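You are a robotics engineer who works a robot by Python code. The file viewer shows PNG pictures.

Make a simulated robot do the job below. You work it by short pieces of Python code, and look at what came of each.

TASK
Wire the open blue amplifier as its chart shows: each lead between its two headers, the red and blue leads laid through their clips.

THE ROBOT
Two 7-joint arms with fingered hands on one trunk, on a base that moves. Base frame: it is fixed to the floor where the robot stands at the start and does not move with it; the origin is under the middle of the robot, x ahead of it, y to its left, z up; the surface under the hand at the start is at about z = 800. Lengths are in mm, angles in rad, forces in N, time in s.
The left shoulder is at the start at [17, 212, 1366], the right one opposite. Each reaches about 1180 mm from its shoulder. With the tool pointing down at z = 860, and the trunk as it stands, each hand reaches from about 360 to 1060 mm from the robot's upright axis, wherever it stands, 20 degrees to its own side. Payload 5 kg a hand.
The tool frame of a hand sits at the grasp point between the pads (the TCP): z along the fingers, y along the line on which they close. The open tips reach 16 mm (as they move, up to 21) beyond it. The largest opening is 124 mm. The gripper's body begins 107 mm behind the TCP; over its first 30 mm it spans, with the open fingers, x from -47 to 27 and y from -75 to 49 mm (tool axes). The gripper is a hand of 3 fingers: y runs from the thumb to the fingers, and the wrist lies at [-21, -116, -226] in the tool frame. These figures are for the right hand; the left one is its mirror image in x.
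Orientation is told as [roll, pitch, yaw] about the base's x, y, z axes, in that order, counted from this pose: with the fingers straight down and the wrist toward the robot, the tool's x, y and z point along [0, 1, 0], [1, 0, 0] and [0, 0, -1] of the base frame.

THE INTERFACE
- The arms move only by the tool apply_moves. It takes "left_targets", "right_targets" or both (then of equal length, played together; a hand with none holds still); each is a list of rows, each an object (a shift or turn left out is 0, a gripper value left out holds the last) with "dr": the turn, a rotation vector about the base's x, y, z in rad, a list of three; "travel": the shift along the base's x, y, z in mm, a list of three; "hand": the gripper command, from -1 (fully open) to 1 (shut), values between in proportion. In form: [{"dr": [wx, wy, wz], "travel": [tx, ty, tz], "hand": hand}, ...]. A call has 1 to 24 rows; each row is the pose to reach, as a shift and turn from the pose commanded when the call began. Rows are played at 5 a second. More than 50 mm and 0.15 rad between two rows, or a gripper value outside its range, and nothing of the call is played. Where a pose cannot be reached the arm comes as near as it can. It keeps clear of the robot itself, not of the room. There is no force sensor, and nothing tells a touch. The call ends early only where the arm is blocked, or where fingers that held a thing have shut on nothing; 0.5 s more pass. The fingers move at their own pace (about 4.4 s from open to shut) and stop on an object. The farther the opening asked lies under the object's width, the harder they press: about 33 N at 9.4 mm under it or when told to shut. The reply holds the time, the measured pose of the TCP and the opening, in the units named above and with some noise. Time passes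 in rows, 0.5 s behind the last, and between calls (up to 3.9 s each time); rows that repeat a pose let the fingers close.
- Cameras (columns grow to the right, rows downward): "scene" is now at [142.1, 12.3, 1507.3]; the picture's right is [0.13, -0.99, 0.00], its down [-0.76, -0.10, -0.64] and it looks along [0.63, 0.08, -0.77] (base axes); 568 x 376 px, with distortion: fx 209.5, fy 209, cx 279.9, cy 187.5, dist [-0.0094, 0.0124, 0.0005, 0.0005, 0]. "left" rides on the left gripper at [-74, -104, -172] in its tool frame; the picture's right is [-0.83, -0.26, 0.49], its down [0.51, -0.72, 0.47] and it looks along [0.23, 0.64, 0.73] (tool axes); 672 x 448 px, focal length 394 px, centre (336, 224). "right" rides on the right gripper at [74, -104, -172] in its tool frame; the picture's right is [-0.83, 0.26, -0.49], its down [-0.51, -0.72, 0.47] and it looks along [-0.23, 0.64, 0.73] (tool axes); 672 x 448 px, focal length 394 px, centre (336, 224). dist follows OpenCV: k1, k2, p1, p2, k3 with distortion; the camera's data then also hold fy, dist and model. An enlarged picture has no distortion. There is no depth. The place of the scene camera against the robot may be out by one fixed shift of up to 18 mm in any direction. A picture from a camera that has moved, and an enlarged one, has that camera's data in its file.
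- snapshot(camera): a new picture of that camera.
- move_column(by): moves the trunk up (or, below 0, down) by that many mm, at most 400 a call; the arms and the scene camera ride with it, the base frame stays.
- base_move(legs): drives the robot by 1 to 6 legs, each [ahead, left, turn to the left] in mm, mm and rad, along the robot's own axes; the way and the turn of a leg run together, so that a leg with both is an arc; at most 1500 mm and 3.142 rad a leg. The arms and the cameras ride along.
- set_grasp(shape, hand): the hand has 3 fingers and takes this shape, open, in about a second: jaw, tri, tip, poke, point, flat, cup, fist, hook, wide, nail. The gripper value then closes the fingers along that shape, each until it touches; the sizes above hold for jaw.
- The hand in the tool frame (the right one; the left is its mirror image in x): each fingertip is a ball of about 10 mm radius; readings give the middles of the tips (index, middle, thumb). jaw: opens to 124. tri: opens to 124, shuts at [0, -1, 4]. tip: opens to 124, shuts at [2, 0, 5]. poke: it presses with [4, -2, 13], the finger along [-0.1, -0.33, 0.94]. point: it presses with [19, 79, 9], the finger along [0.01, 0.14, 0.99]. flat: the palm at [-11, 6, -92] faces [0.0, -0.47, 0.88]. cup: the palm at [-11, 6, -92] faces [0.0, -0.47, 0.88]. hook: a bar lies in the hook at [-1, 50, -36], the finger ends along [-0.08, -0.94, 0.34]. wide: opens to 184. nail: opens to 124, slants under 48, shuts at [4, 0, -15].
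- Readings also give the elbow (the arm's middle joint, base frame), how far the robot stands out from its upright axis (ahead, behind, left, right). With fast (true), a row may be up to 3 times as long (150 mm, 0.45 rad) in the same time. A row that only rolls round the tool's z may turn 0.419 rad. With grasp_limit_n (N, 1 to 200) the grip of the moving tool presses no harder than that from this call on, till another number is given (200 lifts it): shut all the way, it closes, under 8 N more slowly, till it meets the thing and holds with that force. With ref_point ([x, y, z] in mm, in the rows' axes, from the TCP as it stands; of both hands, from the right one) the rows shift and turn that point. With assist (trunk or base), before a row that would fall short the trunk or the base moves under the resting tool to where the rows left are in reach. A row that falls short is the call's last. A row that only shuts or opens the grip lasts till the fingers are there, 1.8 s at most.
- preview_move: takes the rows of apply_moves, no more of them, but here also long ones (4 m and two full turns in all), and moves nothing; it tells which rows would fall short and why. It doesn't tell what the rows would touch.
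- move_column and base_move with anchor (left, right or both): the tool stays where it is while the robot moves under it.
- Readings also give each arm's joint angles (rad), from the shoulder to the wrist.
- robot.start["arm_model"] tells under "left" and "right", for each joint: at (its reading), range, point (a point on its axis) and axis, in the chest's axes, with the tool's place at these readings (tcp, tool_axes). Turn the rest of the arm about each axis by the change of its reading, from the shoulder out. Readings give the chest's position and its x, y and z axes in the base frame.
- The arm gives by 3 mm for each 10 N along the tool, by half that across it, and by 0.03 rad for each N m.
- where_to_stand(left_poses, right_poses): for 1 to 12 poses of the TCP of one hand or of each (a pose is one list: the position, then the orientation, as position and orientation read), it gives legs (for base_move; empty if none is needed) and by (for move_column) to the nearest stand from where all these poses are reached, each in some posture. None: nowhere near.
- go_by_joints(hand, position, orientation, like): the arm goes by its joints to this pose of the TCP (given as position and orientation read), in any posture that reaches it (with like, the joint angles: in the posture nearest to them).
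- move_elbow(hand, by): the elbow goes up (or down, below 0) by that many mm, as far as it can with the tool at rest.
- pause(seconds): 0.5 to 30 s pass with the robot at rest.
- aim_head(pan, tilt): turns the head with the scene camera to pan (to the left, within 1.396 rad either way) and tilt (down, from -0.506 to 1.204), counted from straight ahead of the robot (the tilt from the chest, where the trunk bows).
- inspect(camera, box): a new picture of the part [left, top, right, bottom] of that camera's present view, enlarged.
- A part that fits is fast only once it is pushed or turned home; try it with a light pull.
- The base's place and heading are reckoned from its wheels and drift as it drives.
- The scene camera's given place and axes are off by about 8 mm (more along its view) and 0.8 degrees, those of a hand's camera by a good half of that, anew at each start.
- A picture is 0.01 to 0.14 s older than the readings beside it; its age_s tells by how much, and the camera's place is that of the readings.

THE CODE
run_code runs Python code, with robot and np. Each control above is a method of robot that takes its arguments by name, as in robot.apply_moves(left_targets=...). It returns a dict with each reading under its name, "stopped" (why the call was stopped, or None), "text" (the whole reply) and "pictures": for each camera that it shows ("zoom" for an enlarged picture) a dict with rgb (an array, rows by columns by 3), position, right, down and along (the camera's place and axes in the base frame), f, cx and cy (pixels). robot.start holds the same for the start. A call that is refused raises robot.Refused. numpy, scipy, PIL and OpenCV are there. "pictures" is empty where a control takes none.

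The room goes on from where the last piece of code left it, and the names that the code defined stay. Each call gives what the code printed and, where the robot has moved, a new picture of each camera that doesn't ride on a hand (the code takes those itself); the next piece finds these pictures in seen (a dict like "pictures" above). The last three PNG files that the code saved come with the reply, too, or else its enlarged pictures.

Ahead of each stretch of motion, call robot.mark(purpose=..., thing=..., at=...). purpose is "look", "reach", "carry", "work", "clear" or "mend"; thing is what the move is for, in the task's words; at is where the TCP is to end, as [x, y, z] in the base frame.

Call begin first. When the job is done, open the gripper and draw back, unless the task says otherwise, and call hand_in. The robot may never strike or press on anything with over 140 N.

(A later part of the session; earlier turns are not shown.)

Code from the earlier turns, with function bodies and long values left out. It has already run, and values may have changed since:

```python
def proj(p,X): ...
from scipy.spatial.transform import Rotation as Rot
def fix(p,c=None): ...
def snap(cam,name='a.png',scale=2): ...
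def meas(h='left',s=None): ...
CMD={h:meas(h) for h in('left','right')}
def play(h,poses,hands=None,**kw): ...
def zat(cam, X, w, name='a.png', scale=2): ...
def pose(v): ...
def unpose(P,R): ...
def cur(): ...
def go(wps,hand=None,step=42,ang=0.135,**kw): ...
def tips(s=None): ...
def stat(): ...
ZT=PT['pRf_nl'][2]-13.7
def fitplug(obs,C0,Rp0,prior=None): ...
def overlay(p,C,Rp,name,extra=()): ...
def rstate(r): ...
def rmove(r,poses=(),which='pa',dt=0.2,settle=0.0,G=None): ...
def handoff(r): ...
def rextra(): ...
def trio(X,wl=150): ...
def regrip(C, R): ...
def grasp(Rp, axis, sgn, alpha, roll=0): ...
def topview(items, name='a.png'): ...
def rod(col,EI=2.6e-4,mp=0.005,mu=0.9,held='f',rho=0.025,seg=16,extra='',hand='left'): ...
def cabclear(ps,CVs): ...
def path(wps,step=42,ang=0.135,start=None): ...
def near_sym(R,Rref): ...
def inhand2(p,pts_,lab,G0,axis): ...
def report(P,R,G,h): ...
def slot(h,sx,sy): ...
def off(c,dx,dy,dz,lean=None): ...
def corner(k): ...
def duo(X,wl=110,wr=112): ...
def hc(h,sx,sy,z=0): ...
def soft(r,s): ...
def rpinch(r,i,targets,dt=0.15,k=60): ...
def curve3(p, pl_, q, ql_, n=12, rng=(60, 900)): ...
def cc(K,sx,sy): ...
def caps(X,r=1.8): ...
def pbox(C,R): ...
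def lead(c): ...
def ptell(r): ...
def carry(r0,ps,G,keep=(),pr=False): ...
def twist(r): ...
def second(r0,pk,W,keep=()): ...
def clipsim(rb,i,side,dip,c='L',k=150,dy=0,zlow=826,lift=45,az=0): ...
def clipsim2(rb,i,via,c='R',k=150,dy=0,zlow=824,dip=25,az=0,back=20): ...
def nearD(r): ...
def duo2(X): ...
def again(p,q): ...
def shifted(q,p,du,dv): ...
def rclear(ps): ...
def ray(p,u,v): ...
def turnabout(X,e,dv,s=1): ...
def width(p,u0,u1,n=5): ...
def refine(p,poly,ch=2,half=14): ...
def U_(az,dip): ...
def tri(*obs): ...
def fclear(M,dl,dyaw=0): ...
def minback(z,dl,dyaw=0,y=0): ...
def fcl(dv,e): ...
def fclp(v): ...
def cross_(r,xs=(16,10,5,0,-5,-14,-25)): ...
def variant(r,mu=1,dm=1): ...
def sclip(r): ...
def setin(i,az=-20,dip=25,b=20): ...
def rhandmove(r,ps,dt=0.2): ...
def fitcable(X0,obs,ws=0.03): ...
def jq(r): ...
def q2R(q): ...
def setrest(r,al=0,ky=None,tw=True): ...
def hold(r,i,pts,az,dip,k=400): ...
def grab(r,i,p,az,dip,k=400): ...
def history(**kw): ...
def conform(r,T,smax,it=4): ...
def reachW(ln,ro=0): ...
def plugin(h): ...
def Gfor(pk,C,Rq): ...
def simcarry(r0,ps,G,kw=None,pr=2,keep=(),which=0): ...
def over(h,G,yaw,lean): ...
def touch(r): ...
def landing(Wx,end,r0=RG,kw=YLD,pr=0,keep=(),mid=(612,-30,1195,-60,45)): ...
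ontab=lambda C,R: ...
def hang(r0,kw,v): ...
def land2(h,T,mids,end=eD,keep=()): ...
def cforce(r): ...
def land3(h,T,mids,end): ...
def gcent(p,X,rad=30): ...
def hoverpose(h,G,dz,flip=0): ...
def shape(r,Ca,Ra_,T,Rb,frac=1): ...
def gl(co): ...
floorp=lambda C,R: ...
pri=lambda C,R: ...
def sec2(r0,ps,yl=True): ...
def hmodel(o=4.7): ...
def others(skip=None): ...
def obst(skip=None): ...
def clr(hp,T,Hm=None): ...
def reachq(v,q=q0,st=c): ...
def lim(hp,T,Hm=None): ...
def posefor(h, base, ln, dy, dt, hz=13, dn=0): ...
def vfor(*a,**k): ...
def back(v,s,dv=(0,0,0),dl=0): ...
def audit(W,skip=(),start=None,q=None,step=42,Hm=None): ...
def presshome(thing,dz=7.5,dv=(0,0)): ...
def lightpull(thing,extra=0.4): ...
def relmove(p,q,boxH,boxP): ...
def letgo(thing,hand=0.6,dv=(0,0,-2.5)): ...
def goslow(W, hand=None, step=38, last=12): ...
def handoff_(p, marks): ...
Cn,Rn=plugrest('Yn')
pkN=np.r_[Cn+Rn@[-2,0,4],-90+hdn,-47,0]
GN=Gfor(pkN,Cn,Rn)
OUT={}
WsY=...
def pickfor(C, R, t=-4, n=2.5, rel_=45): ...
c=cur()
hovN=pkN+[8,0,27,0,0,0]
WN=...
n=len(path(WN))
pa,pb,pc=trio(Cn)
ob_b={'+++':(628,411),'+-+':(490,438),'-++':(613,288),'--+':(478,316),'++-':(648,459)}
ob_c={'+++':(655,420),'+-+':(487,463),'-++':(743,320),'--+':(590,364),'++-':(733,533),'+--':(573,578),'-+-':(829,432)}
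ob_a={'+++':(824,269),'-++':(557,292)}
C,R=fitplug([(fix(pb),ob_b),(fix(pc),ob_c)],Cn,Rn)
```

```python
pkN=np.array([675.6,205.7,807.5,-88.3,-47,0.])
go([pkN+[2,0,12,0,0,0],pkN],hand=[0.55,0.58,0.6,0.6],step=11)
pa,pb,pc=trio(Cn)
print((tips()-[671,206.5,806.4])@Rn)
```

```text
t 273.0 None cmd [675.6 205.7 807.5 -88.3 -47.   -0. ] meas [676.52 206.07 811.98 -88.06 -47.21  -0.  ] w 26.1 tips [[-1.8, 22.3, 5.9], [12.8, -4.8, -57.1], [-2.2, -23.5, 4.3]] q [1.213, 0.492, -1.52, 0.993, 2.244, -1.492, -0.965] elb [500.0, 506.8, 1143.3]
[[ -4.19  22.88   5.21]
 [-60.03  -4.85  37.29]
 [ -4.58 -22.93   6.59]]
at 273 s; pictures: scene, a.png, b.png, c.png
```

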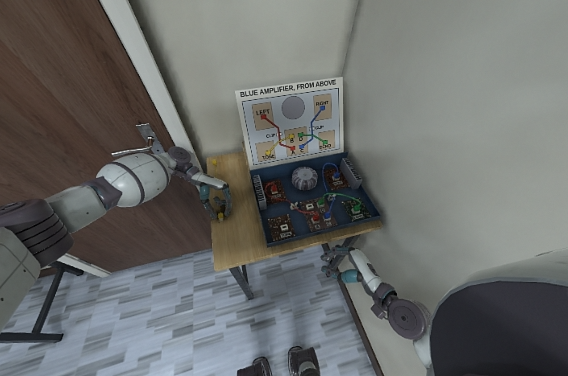

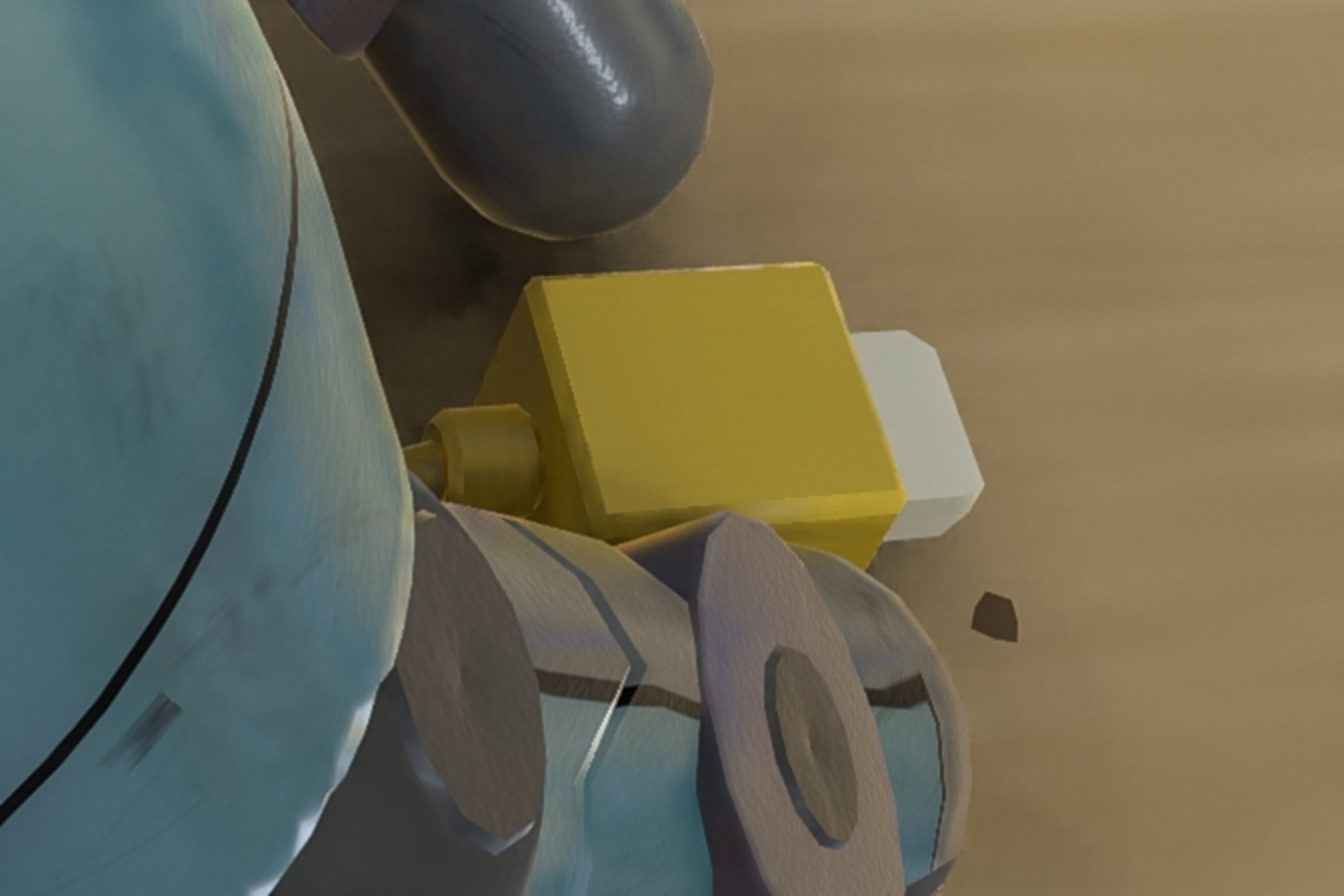

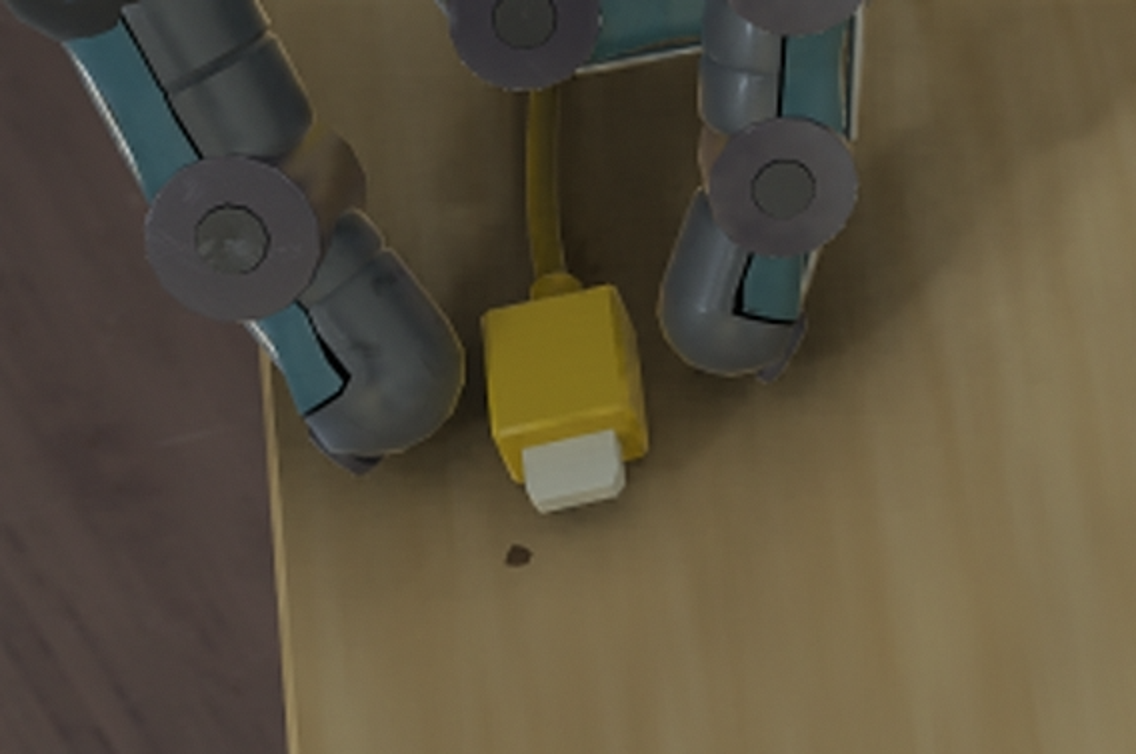

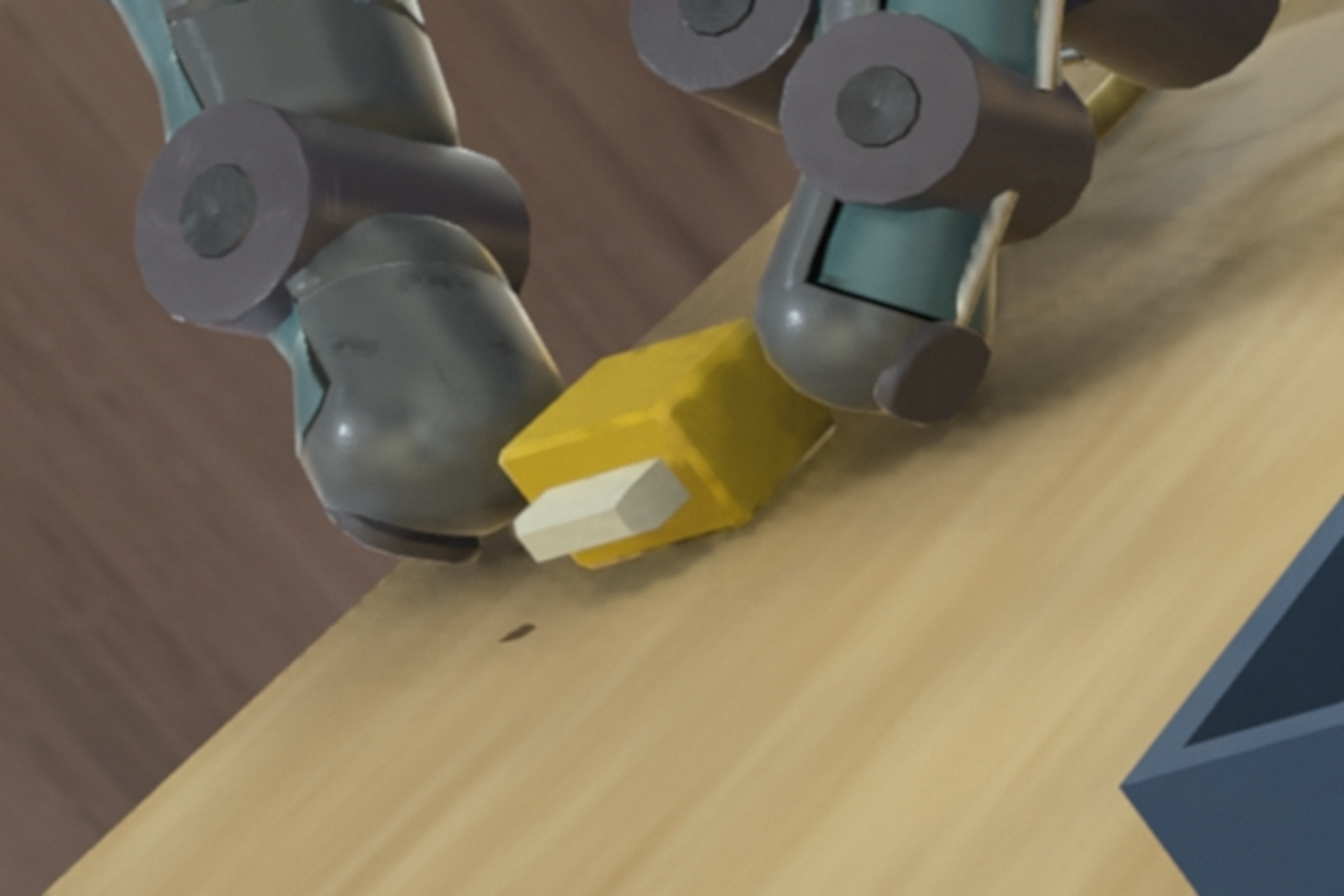

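```python
print(cur())
```

```text
[675.6 205.7 807.5 -88.3 -47.   -0. ]
at 273 s; pictures: none, as the robot has not moved
```

```python
robot.mark(purpose='reach',thing='plug of the yellow lead',at=[float(v) for v in CMD['left'][0]])
play('left',[CMD['left']],[1]);stat()
Xy=np.array([671,206.5,806.4])
pl,ps_,pr=trio(Xy,150)
```

```text
t 274.5 None cmd [675.6 205.7 807.5 -88.3 -47.   -0. ] meas [675.12 206.37 810.08 -88.24 -47.21  -0.08] w 11.1 tips [[-3.3, 14.4, 5.0], [12.5, -3.7, -64.3], [-3.6, -17.5, 3.0]] q [1.211, 0.494, -1.52, 0.995, 2.244, -1.491, -0.965] elb [499.6, 504.6, 1141.4]
at 275 s; pictures: scene, a.png, b.png, c.png
```

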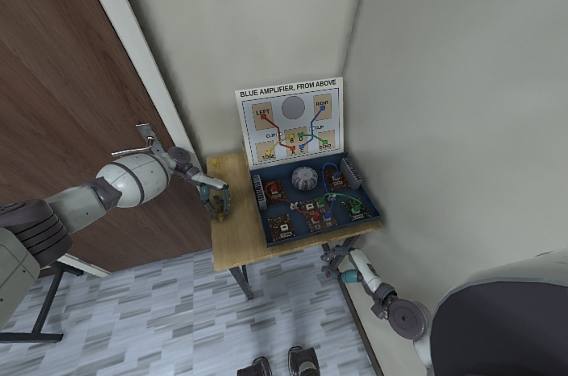

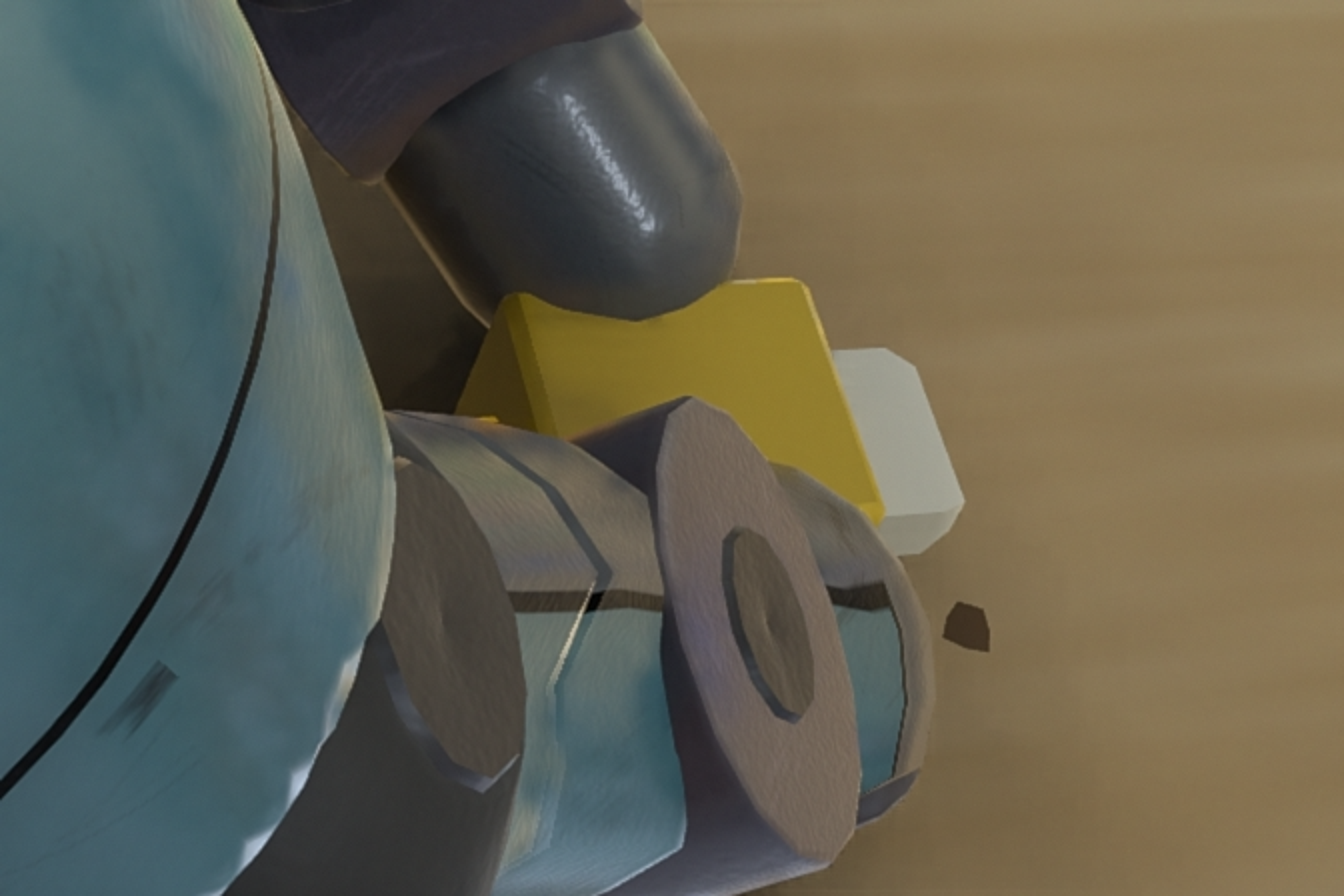

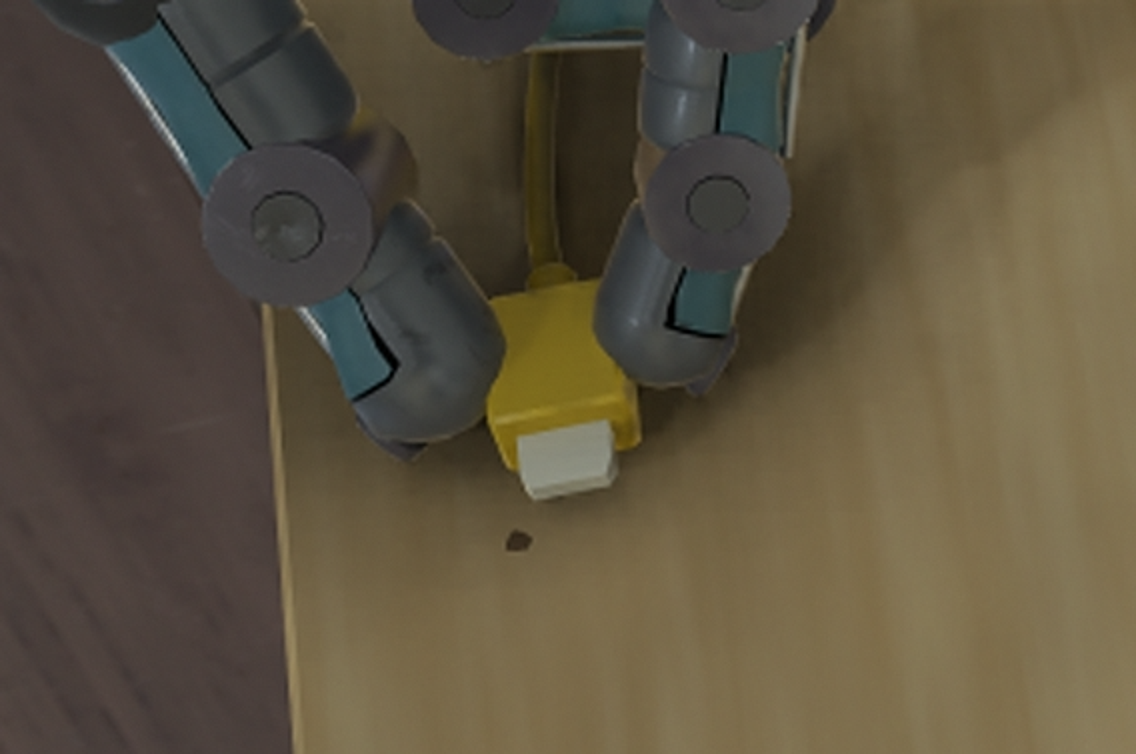

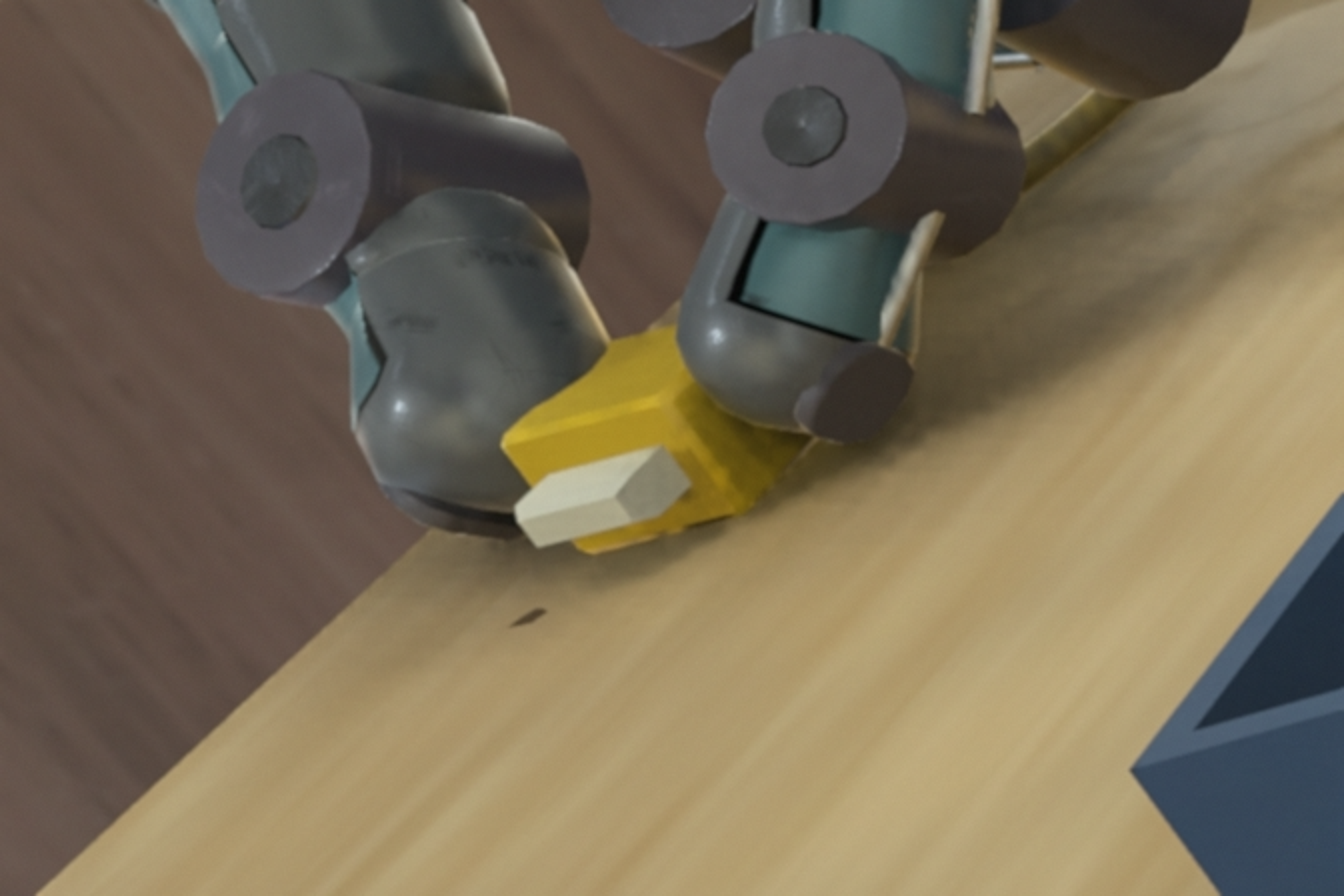

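```python
print(Rn, Yn if 'Yn' in globals() else None)
for nm,p in(('left',pl),('scene',ps_),('right',pr)):
    print(nm,{k:(proj(fix(p),Xy+Rn@corner(k))*2).round().tolist() for k in['+++','+-+','++-','+--','-++','--+','t++','t-+','t+-','t--']})
overlay(fix(pl),Xy,Rn,'a.png');overlay(fix(ps_),Xy,Rn,'b.png');overlay(fix(pr),Xy,Rn,'c.png')
```

```text
[[-1.    0.02  0.  ]
 [-0.02 -1.    0.  ]
 [ 0.    0.    1.  ]] None
left {'+++': [809.0, 264.0], '+-+': [893.0, 505.0], '++-': [744.0, 386.0], '+--': [821.0, 624.0], '-++': [515.0, 278.0], '--+': [586.0, 529.0], 't++': [918.0, 352.0], 't-+': [969.0, 492.0], 't+-': [902.0, 379.0], 't--': [952.0, 519.0]}
scene {'+++': [637.0, 397.0], '+-+': [506.0, 425.0], '++-': [658.0, 445.0], '+--': [529.0, 474.0], '-++': [624.0, 276.0], '--+': [496.0, 304.0], 't++': [624.0, 474.0], 't-+': [547.0, 491.0], 't+-': [629.0, 485.0], 't--': [552.0, 502.0]}
right {'+++': [648.0, 409.0], '+-+': [484.0, 456.0], '++-': [735.0, 523.0], '+--': [573.0, 569.0], '-++': [749.0, 314.0], '--+': [591.0, 360.0], 't++': [603.0, 507.0], 't-+': [506.0, 535.0], 't+-': [623.0, 533.0], 't--': [526.0, 561.0]}
at 275 s; pictures: a.png, b.png, c.png
```

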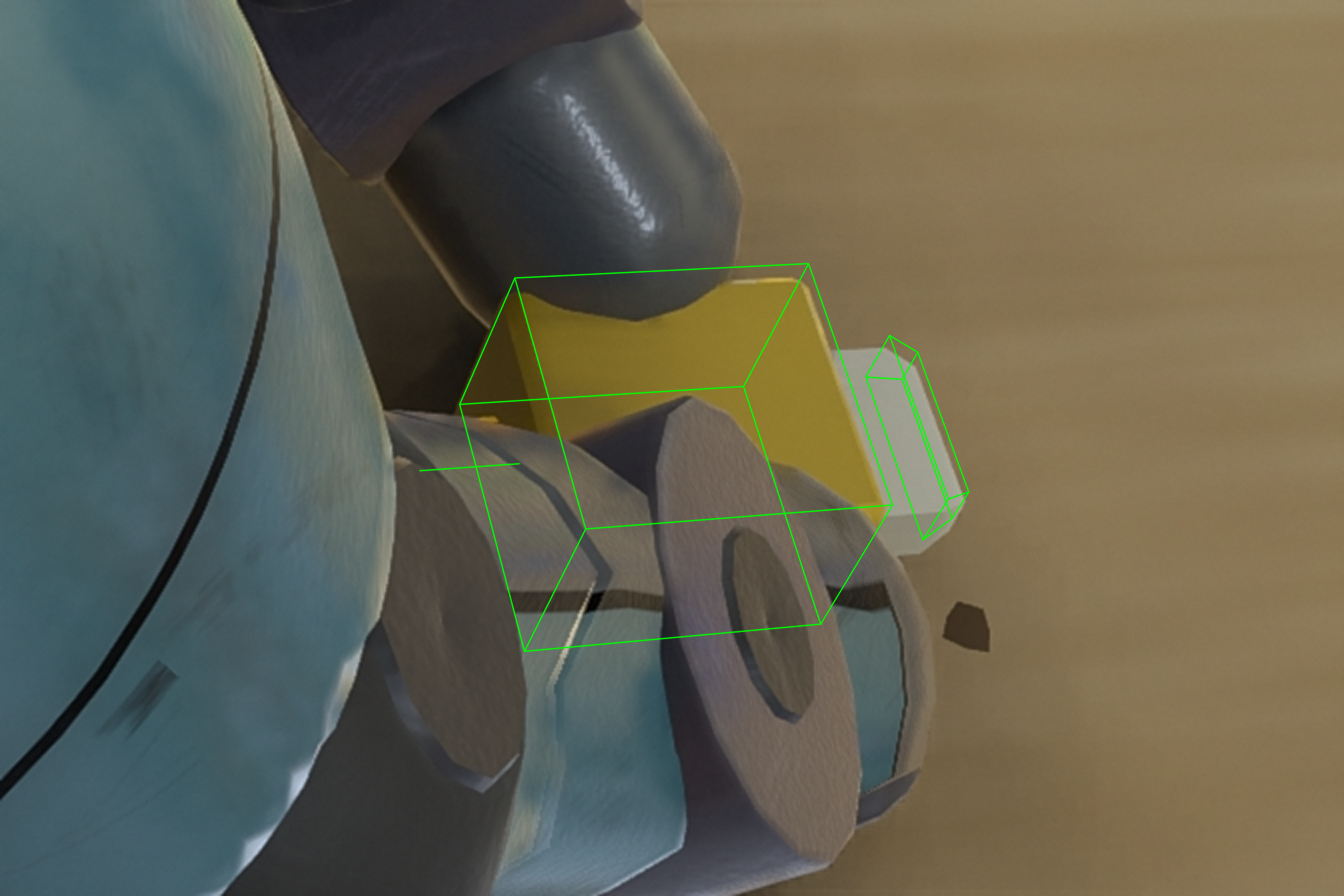

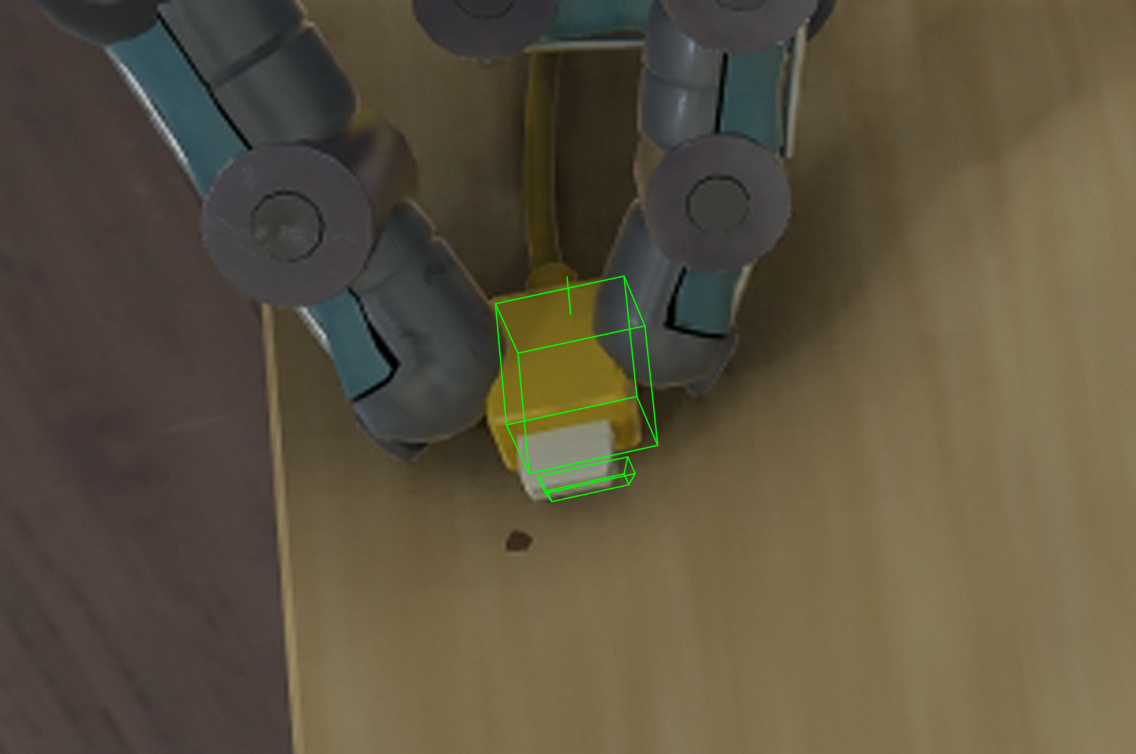

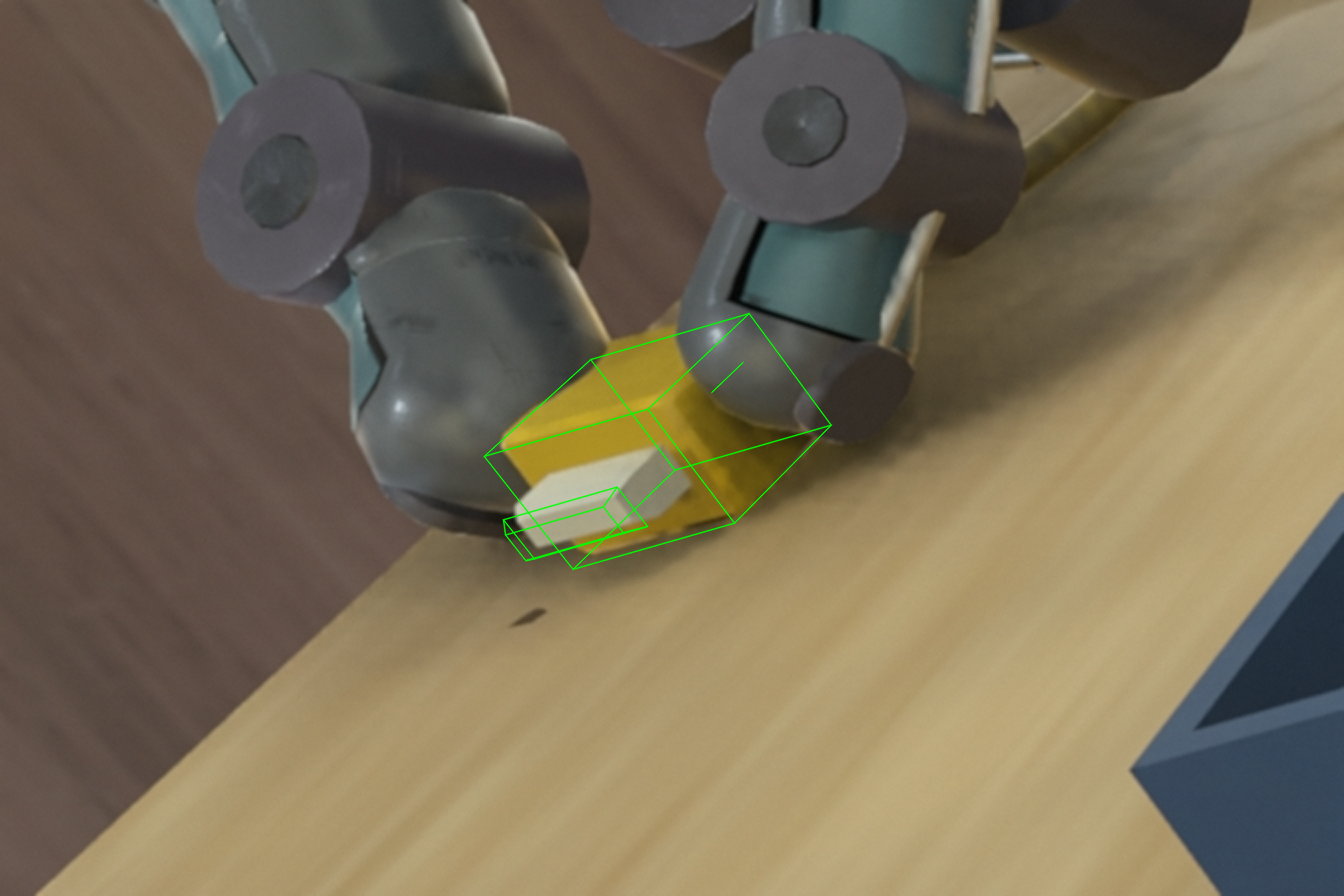

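```python
oL={'+++':(803,277),'+-+':(886,519),'-++':(513,291),'t++':(915,364),'t-+':(964,500)}
oS={'+++':(623,389),'+-+':(488,416),'++-':(643,444),'+--':(510,470),'t+-':(613,484),'t--':(535,499)}
oR={'+++':(664,397),'+-+':(497,441),'++-':(744,513),'+--':(588,558),'t++':(615,495),'t-+':(517,520),'t+-':(636,521),'t--':(538,547)}
for nm,ob in(('left',[(fix(pl),oL)]),('right',[(fix(pr),oR)]),('all',[(fix(pl),oL),(fix(ps_),oS),(fix(pr),oR)])):
    C,R=fitplug(ob,Xy,Rn,prior=(lambda C,R:[(C[2]-ZT-7)/1.0]) if nm=='left' else (lambda C,R:list((C-Xy)/2)))
    print(nm,C,np.degrees(Rot.from_matrix(R@Rn.T).as_rotvec()),'tips in plug',((tips()[[0,2]]-C)@R).round(1).tolist())
print(GN)
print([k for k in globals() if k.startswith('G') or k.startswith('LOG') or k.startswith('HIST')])
```

```text
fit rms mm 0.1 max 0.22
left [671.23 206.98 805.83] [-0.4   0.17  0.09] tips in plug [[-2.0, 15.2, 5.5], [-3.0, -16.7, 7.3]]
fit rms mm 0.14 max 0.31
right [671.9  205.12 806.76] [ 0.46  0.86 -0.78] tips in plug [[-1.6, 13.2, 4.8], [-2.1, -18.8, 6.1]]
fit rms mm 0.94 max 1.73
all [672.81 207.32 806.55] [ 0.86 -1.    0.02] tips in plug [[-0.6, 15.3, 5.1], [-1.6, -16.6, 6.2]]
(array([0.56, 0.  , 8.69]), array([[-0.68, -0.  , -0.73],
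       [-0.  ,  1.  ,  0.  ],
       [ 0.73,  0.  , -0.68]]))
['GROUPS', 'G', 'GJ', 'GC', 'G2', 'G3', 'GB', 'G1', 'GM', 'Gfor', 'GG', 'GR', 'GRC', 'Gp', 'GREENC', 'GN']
at 275 s; pictures: none, as the robot has not moved
```

```python
L=[]
for k,v in list(globals().items()):
    if isinstance(v,dict) and 'S' in v and isinstance(v['S'],dict) and 'left_width' in v['S']:
        L.append((v['S']['t'],k,v['S']['left_width'],v['S']['left_fingertips'][0],v['S']['left_fingertips'][2]))
    elif isinstance(v,dict) and 'left_width' in v: L.append((v['t'],k,v['left_width'],v['left_fingertips'][0],v['left_fingertips'][2]))
seen_t=set()
for l in sorted(L):
    if l[0] in seen_t or l[2]>16: continue
    seen_t.add(l[0]);print(l)
for k in['G','GJ','GC','G2','G3','GB','G1','GM','GG','GR','GRC','Gp']:
    g=globals()[k]
    try:
        tp=np.array([[-3.3,14.4,5],[-3.6,-17.5,3]]);print(k,((tp-g[0])@g[1]).round(1).tolist())
    except Exception as e: print(k,type(g))
```

```text
(38.3, 'd1', 9.0, [-2.2, 15.3, 6.3], [-3.2, -16.8, 4.5])
(46.4, 'qs_', 10.1, [-3.6, 15.1, 5.5], [0.2, -15.9, 3.0])
(47.2, 'f0', 8.7, [-3.6, 15.1, 5.5], [1.9, -16.5, 3.0])
(61.1, 'gl2', 8.0, [-2.8, 12.2, 4.3], [-9.2, -15.5, 4.3])
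(70.6, 'gr', 8.9, [-2.8, 13.3, 5.3], [-3.5, -14.9, 3.5])
(92.5, 'pl2', 8.1, [-2.8, 13.3, 5.3], [-4.6, -16.4, 4.1])
(126.2, 'p_', 13.5, [-2.5, 14.8, 4.7], [-1.1, -17.5, 4.4])
(157.7, 'pb3', 12.0, [-1.9, 17.2, 4.8], [-0.5, -17.0, 4.5])
(167.0, 'qb7', 0.0, [-3.8, 4.8, 4.9], [1.0, -7.0, 3.3])
(168.1, 'pc7', 0.0, [-3.8, 4.8, 4.9], [1.0, -7.0, 3.3])
(169.5, 'pc9', 0.0, [-3.8, 4.8, 4.9], [1.0, -7.0, 3.3])
(170.8, 'q', 0.0, [-3.8, 4.8, 4.9], [1.0, -7.0, 3.3])
(178.0, 'pa4', 2.9, [-2.8, 10.7, 5.5], [0.2, -12.5, 3.6])
(179.7, 'pa5', 0.0, [-4.0, 6.6, 5.9], [-0.2, -6.9, 4.0])
(181.3, 'qc6', 0.0, [-4.0, 6.6, 5.9], [-0.2, -6.9, 4.0])
(207.1, 'qr', 10.6, [-3.4, 15.1, 5.4], [1.5, -16.9, 4.0])
(216.6, 'qb2', 13.1, [-3.2, 16.7, 5.1], [-0.2, -15.0, 2.1])
(226.4, 'pc_pressed', 11.3, [-4.5, 14.0, 5.1], [-1.5, -16.3, 3.0])
(227.1, 'pc_pull', 10.8, [-4.5, 14.0, 5.1], [-0.6, -16.5, 3.3])
(233.2, 'pcE1', 11.4, [-3.1, 14.6, 4.8], [-0.4, -15.7, 3.0])
(234.6, 'pcE2', 11.3, [-3.1, 14.6, 4.8], [-0.1, -15.5, 3.0])
(252.2, 'pL2', 7.0, [-3.0, 15.6, 6.0], [3.9, -10.3, 2.5])
(258.2, 'qb', 9.2, [-2.5, 12.8, 4.2], [-0.5, -14.1, 3.4])
(266.4, 'pb1', 9.3, [-3.1, 13.9, 4.9], [2.1, -13.7, 2.8])
(267.0, 'pc2', 9.3, [-3.1, 13.9, 4.9], [2.1, -13.7, 2.8])
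(274.5, 'S', 11.1, [-3.3, 14.4, 5.0], [-3.6, -17.5, 3.0])
G [[-5.3, -14.4, 0.5], [-6.9, 17.5, 1.7]]
GJ <class 'float'>
GC [[1.3, 15.0, 6.9], [0.7, -17.0, 5.5]]
G2 [[0.7, -2.3, 13.9], [1.1, -2.4, -18.0]]
G3 [[-3.1, -1.1, 15.1], [-3.0, -2.0, -16.8]]
GB [[-3.5, -14.4, -1.2], [-5.0, 17.5, 0.2]]
G1 [[0.3, 14.6, 4.9], [3.8, -17.0, 8.7]]
GM [14.6, -17.1]
GG [[-3.3, -14.3, 2.6], [-4.8, 17.6, 3.8]]
GR [[-0.5, -15.4, 3.4], [-2.4, 16.5, 2.4]]
GRC [-1147384.9, -1139908.5]
Gp [[-3.1, -14.4, 2.0], [-4.8, 17.5, 2.9]]
at 275 s; pictures: none, as the robot has not moved
```

```python
C,R=fitplug([(fix(pl),oL)],Xy,Rn,prior=lambda C,R:[(C[2]-ZT-7)/1.0]);C=(C+np.array([672.3,206.6,806.5]))/2
Pm,Rm_=meas('left');G=(Rm_.T@(C-Pm),Rm_.T@R);GY1=G;print(G)
hT=np.array(hoverpose('hTONE',G,27,1));print(hT)
pk=cur()
W=[pk+[-6,0,22,0,2,0],np.array([595,194,856,-88,-15,0.]),np.array([538,128,875,-88,19,0.]),np.array([543,40,882,-88,37,0.]),hT+[-1,4,14,0,-1,0],hT]
print(audit(W,step=32,Hm=hmodel(12)))
print(WsY.keys());print(WsY['c'],WsY['d'])
```

```text
fit rms mm 0.1 max 0.22
(array([-0.4 , -0.53,  9.61]), array([[-0.68, -0.01, -0.73],
       [-0.01,  1.  , -0.01],
       [ 0.73,  0.  , -0.68]]))
[558.2  -14.97 859.81 -87.54  42.97  -0.6 ]
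red 26.7 at 53 / 55 [124, 123, 123, 124, 127, 131, 135, 141, 147, 152, 156, 160, 164, 167, 169, 161, 150, 139, 127, 114, 102, 90, 78, 65, 52, 39, 28, 27]
blue 109.9 at 54 / 55 [351, 350, 345, 340, 334, 329, 325, 320, 316, 311, 305, 298, 290, 281, 271, 260, 248, 235, 222, 209, 196, 183, 170, 156, 143, 129, 116, 110]
green 125.9 at 53 / 55 [329, 328, 326, 323, 319, 316, 312, 310, 307, 303, 299, 293, 286, 279, 271, 261, 250, 237, 225, 213, 200, 188, 176, 164, 151, 138, 127, 126]
parts 27.5 at 54 / 55 [153, 156, 159, 163, 167, 170, 165, 160, 156, 152, 146, 140, 133, 125, 117, 108, 97, 86, 75, 66, 57, 51, 46, 43, 42, 40, 38, 28]
boxes 4.0 at 0 / 55 [4, 18, 27, 33, 36, 39, 42, 44, 47, 50, 53, 56, 58, 61, 63, 58, 49, 42, 38, 37, 39, 40, 39, 41, 45, 50, 49, 39]
right hand 117 rows 15
2 [627 201 848 -88 -29   0] [ 1.24  0.74 -1.53  1.54  2.05 -1.14 -0.85] [ 451  610 1186] err 0.0 [(39, 'table', 5), (98, 'sinkL', 2)]
5 [579 186 861 -88  -7   0] [ 1.26  0.91 -1.6   1.95  1.62 -0.81 -0.64] [ 407  667 1215] err 0.0 [(52, 'table', 5), (95, 'wallL', 1)]
8 [540 141 873 -88  14   0] [ 1.17  0.93 -1.61  2.24  0.83 -0.73 -0.18] [ 385  673 1194] err 0.0 [(62, 'wallL', 0), (64, 'table', 0)]
11 [541  61 881 -88  34   0] [ 0.98  0.76 -1.55  2.31  0.22 -0.93  0.01] [ 391  614 1109] err 0.0 [(41, 'wallL', 0), (46, 'wallF', 0)]
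14 [558 -15 860 -88  43  -1] [ 0.9   0.57 -1.57  2.19 -0.04 -0.99  0.03] [ 402  540 1051] err 0.0 [(39, 'floor', 0), (39, 'wallF', 1)]
[ 0.9   0.57 -1.57  2.19 -0.04 -0.99  0.03]
dict_keys(['c', 'd'])
[array([668.73, 206.65, 832.37, -88.7 , -45.  ,   0.  ]), [600, 190, 858, -88, -15, 0], [548, 115, 878, -88, 20, 0], [550, 35, 882, -88, 37, 0], array([557.1 , -10.44, 871.48, -88.28,  42.  ,  -0.  ]), array([558.1 , -14.44, 857.48, -88.28,  43.  ,  -0.  ])] [array([668.73, 206.65, 832.37, -88.7 , -45.  ,   0.  ]), [590, 198, 855, -88, -15, 0], [528, 140, 872, -88, 18, 0], [535, 45, 882, -88, 37, 0], array([556.1 , -10.44, 871.48, -88.28,  42.  ,  -0.  ]), array([558.1 , -14.44, 857.48, -88.28,  43.  ,  -0.  ])]
at 275 s; pictures: none, as the robot has not moved
```

```python
PSY=path(W,step=32)
robot.mark(purpose='carry',thing='plug of the yellow lead to header TONE',at=[float(v) for v in hT[:3]])
play('left',PSY[:3],[None]*3);stat()
Pm,Rm_=meas('left');X=Pm+Rm_@G[0]
pl,ps_,pr=trio(X,150)
overlay(fix(pl),X,Rm_@G[1],'a.png')
```

```text
t 275.6 None cmd [627.   201.11 848.43 -88.11 -28.93   0.  ] meas [626.85 201.21 850.85 -87.99 -28.93   0.26] w 11.0 tips [[-3.1, 14.5, 5.5], [12.6, -2.9, -71.0], [-0.5, -17.8, 2.7]] q [1.257, 0.747, -1.543, 1.543, 2.051, -1.138, -0.845] elb [451.8, 611.0, 1188.6]
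at 276 s; pictures: scene, b.png, c.png, a.png
```

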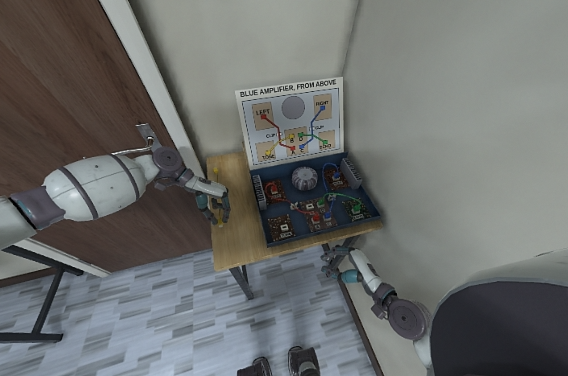

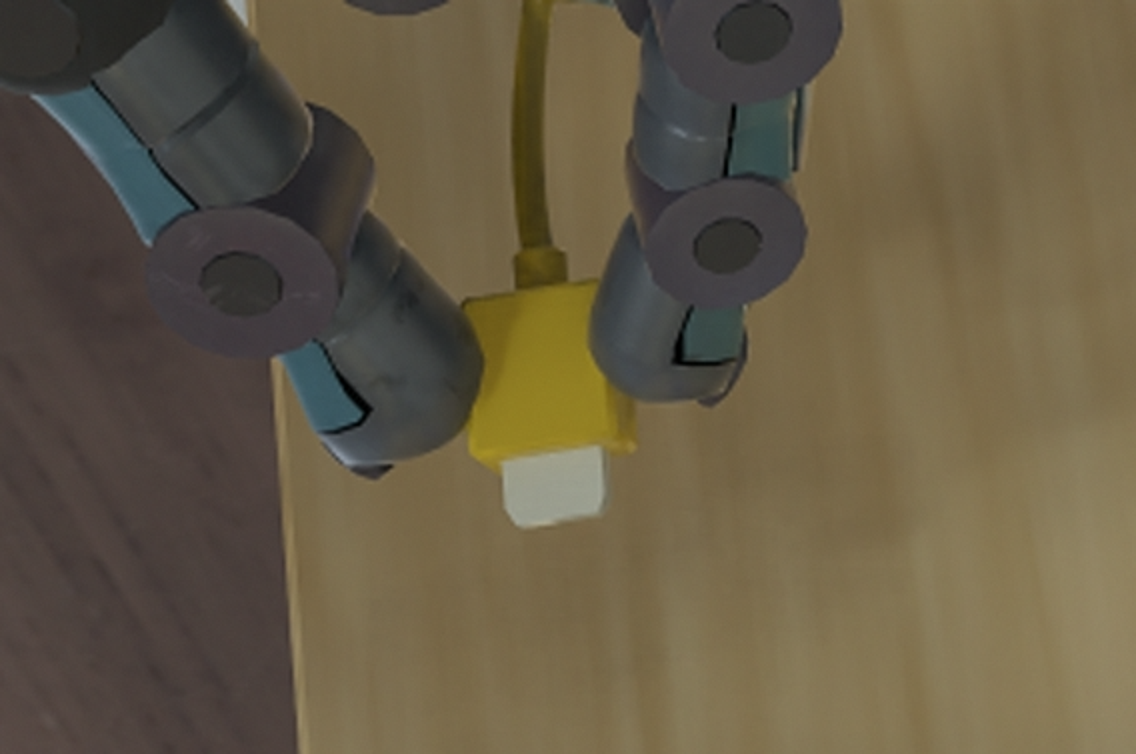

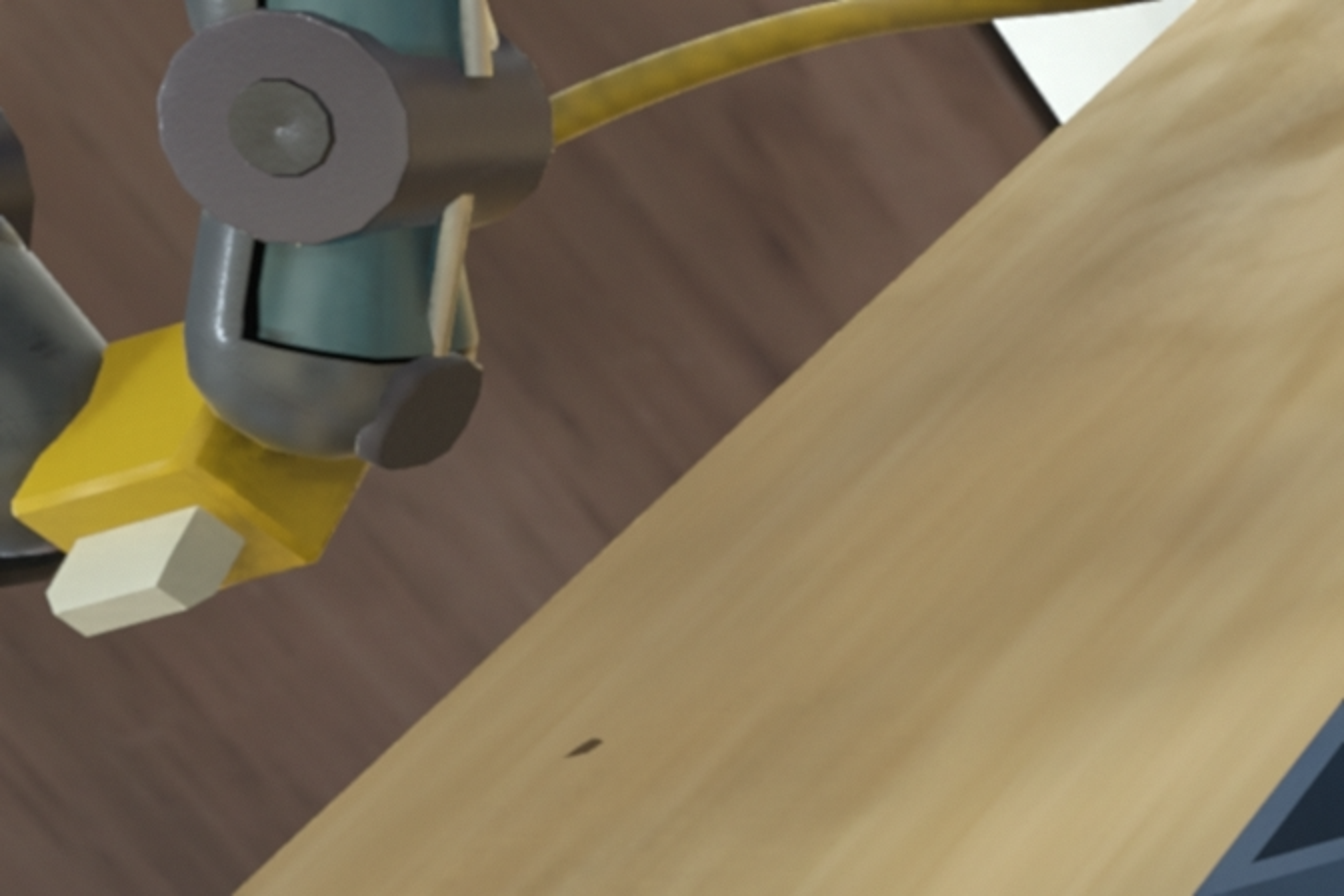

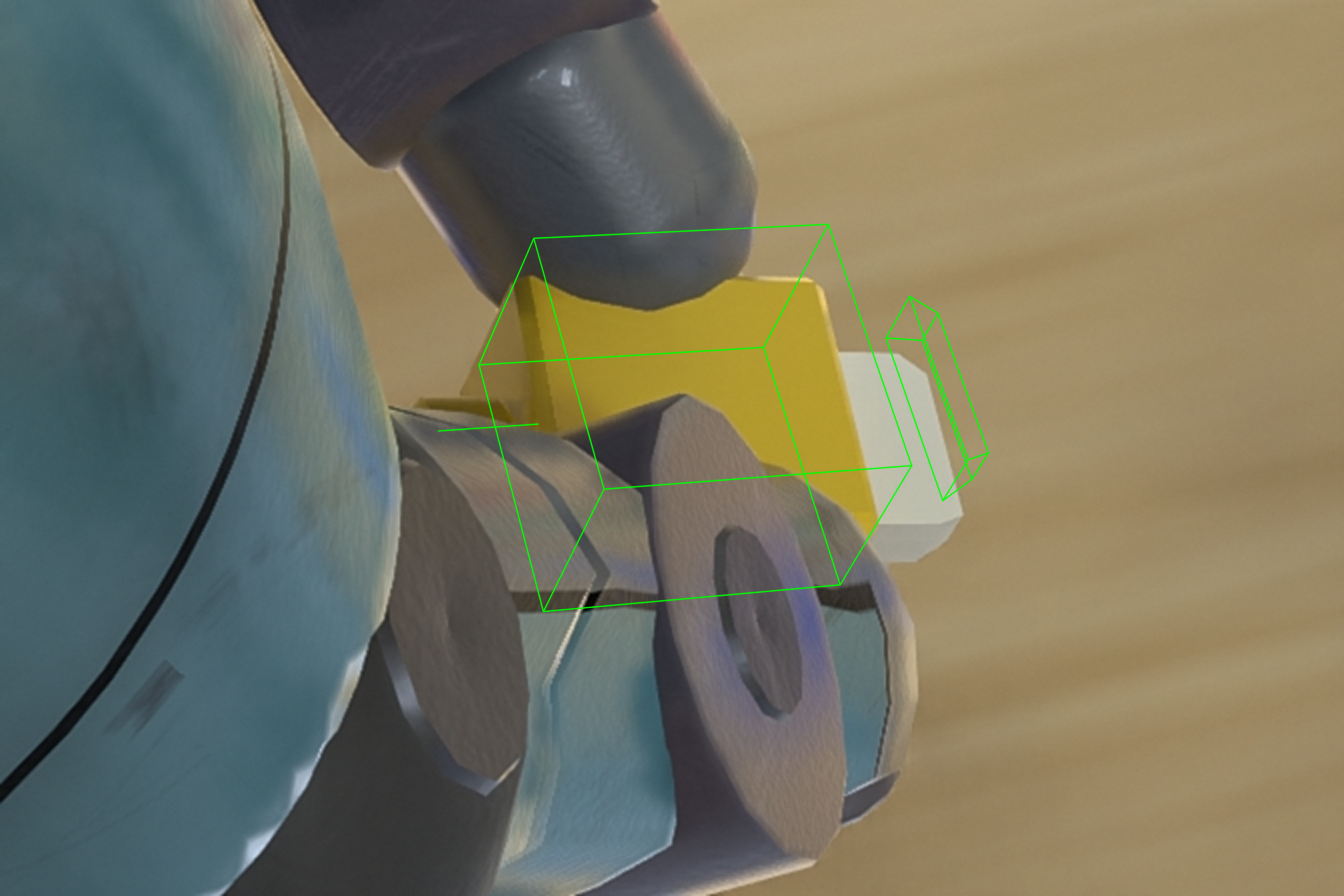

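```python
oL={'+++':(822,278),'+-+':(882,528),'-++':(522,272),'t++':(926,373),'t-+':(963,515)}
oS={'+++':(616,432),'+-+':(468,457),'++-':(637,449),'--+':(461,299)}
oR={'+++':(184,461),'+-+':(7,511),'++-':(318,563),'t++':(156,588),'t-+':(53,614),'t+-':(189,608),'t--':(86,636)}
X0=Pm+Rm_@G[0];Rq=Rm_@G[1]
for nm,ob in(('left',[(fix(pl),oL)]),('right',[(fix(pr),oR)]),('all',[(fix(pl),oL),(fix(ps_),oS),(fix(pr),oR)])):
    C,R=fitplug(ob,X0,Rq,prior=(lambda C,R:list((C-X0)/3)))
    print(nm,C-X0,np.degrees(Rot.from_matrix(Rq.T@R).as_rotvec()),'tips in plug',((tips()[[0,2]]-C)@R).round(1).tolist())
G=regrip(C,R);print(G,hoverpose('hTONE',G,27,1))
z=zat('scene',np.array([740,200,820.]),120,'b.png');z2=snap('right','c.png');z3=snap('left','a.png')
```

```text
fit rms mm 0.08 max 0.17
left [ 1.78  1.42 -1.99] [ 2.11  0.82 -3.85] tips in plug [[-1.4, 16.6, 6.5], [-2.8, -15.8, 7.9]]
fit rms mm 0.1 max 0.23
right [ 0.5  -0.94 -1.78] [ 1.84 -0.15 -4.21] tips in plug [[-2.4, 14.2, 6.1], [-3.6, -18.3, 7.3]]
fit rms mm 0.69 max 1.78
all [ 1.95  1.7  -2.16] [ 1.66  1.53 -2.44] tips in plug [[-1.0, 16.9, 6.9], [-3.2, -15.6, 7.9]]
(array([ 1.1 , -2.29,  8.48]), array([[-0.66, -0.06, -0.75],
       [-0.05,  1.  , -0.03],
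       [ 0.75,  0.02, -0.66]])) [558.03 -16.78 858.2  -83.87  41.34  -3.9 ]
at 276 s; pictures: b.png, c.png, a.png
```

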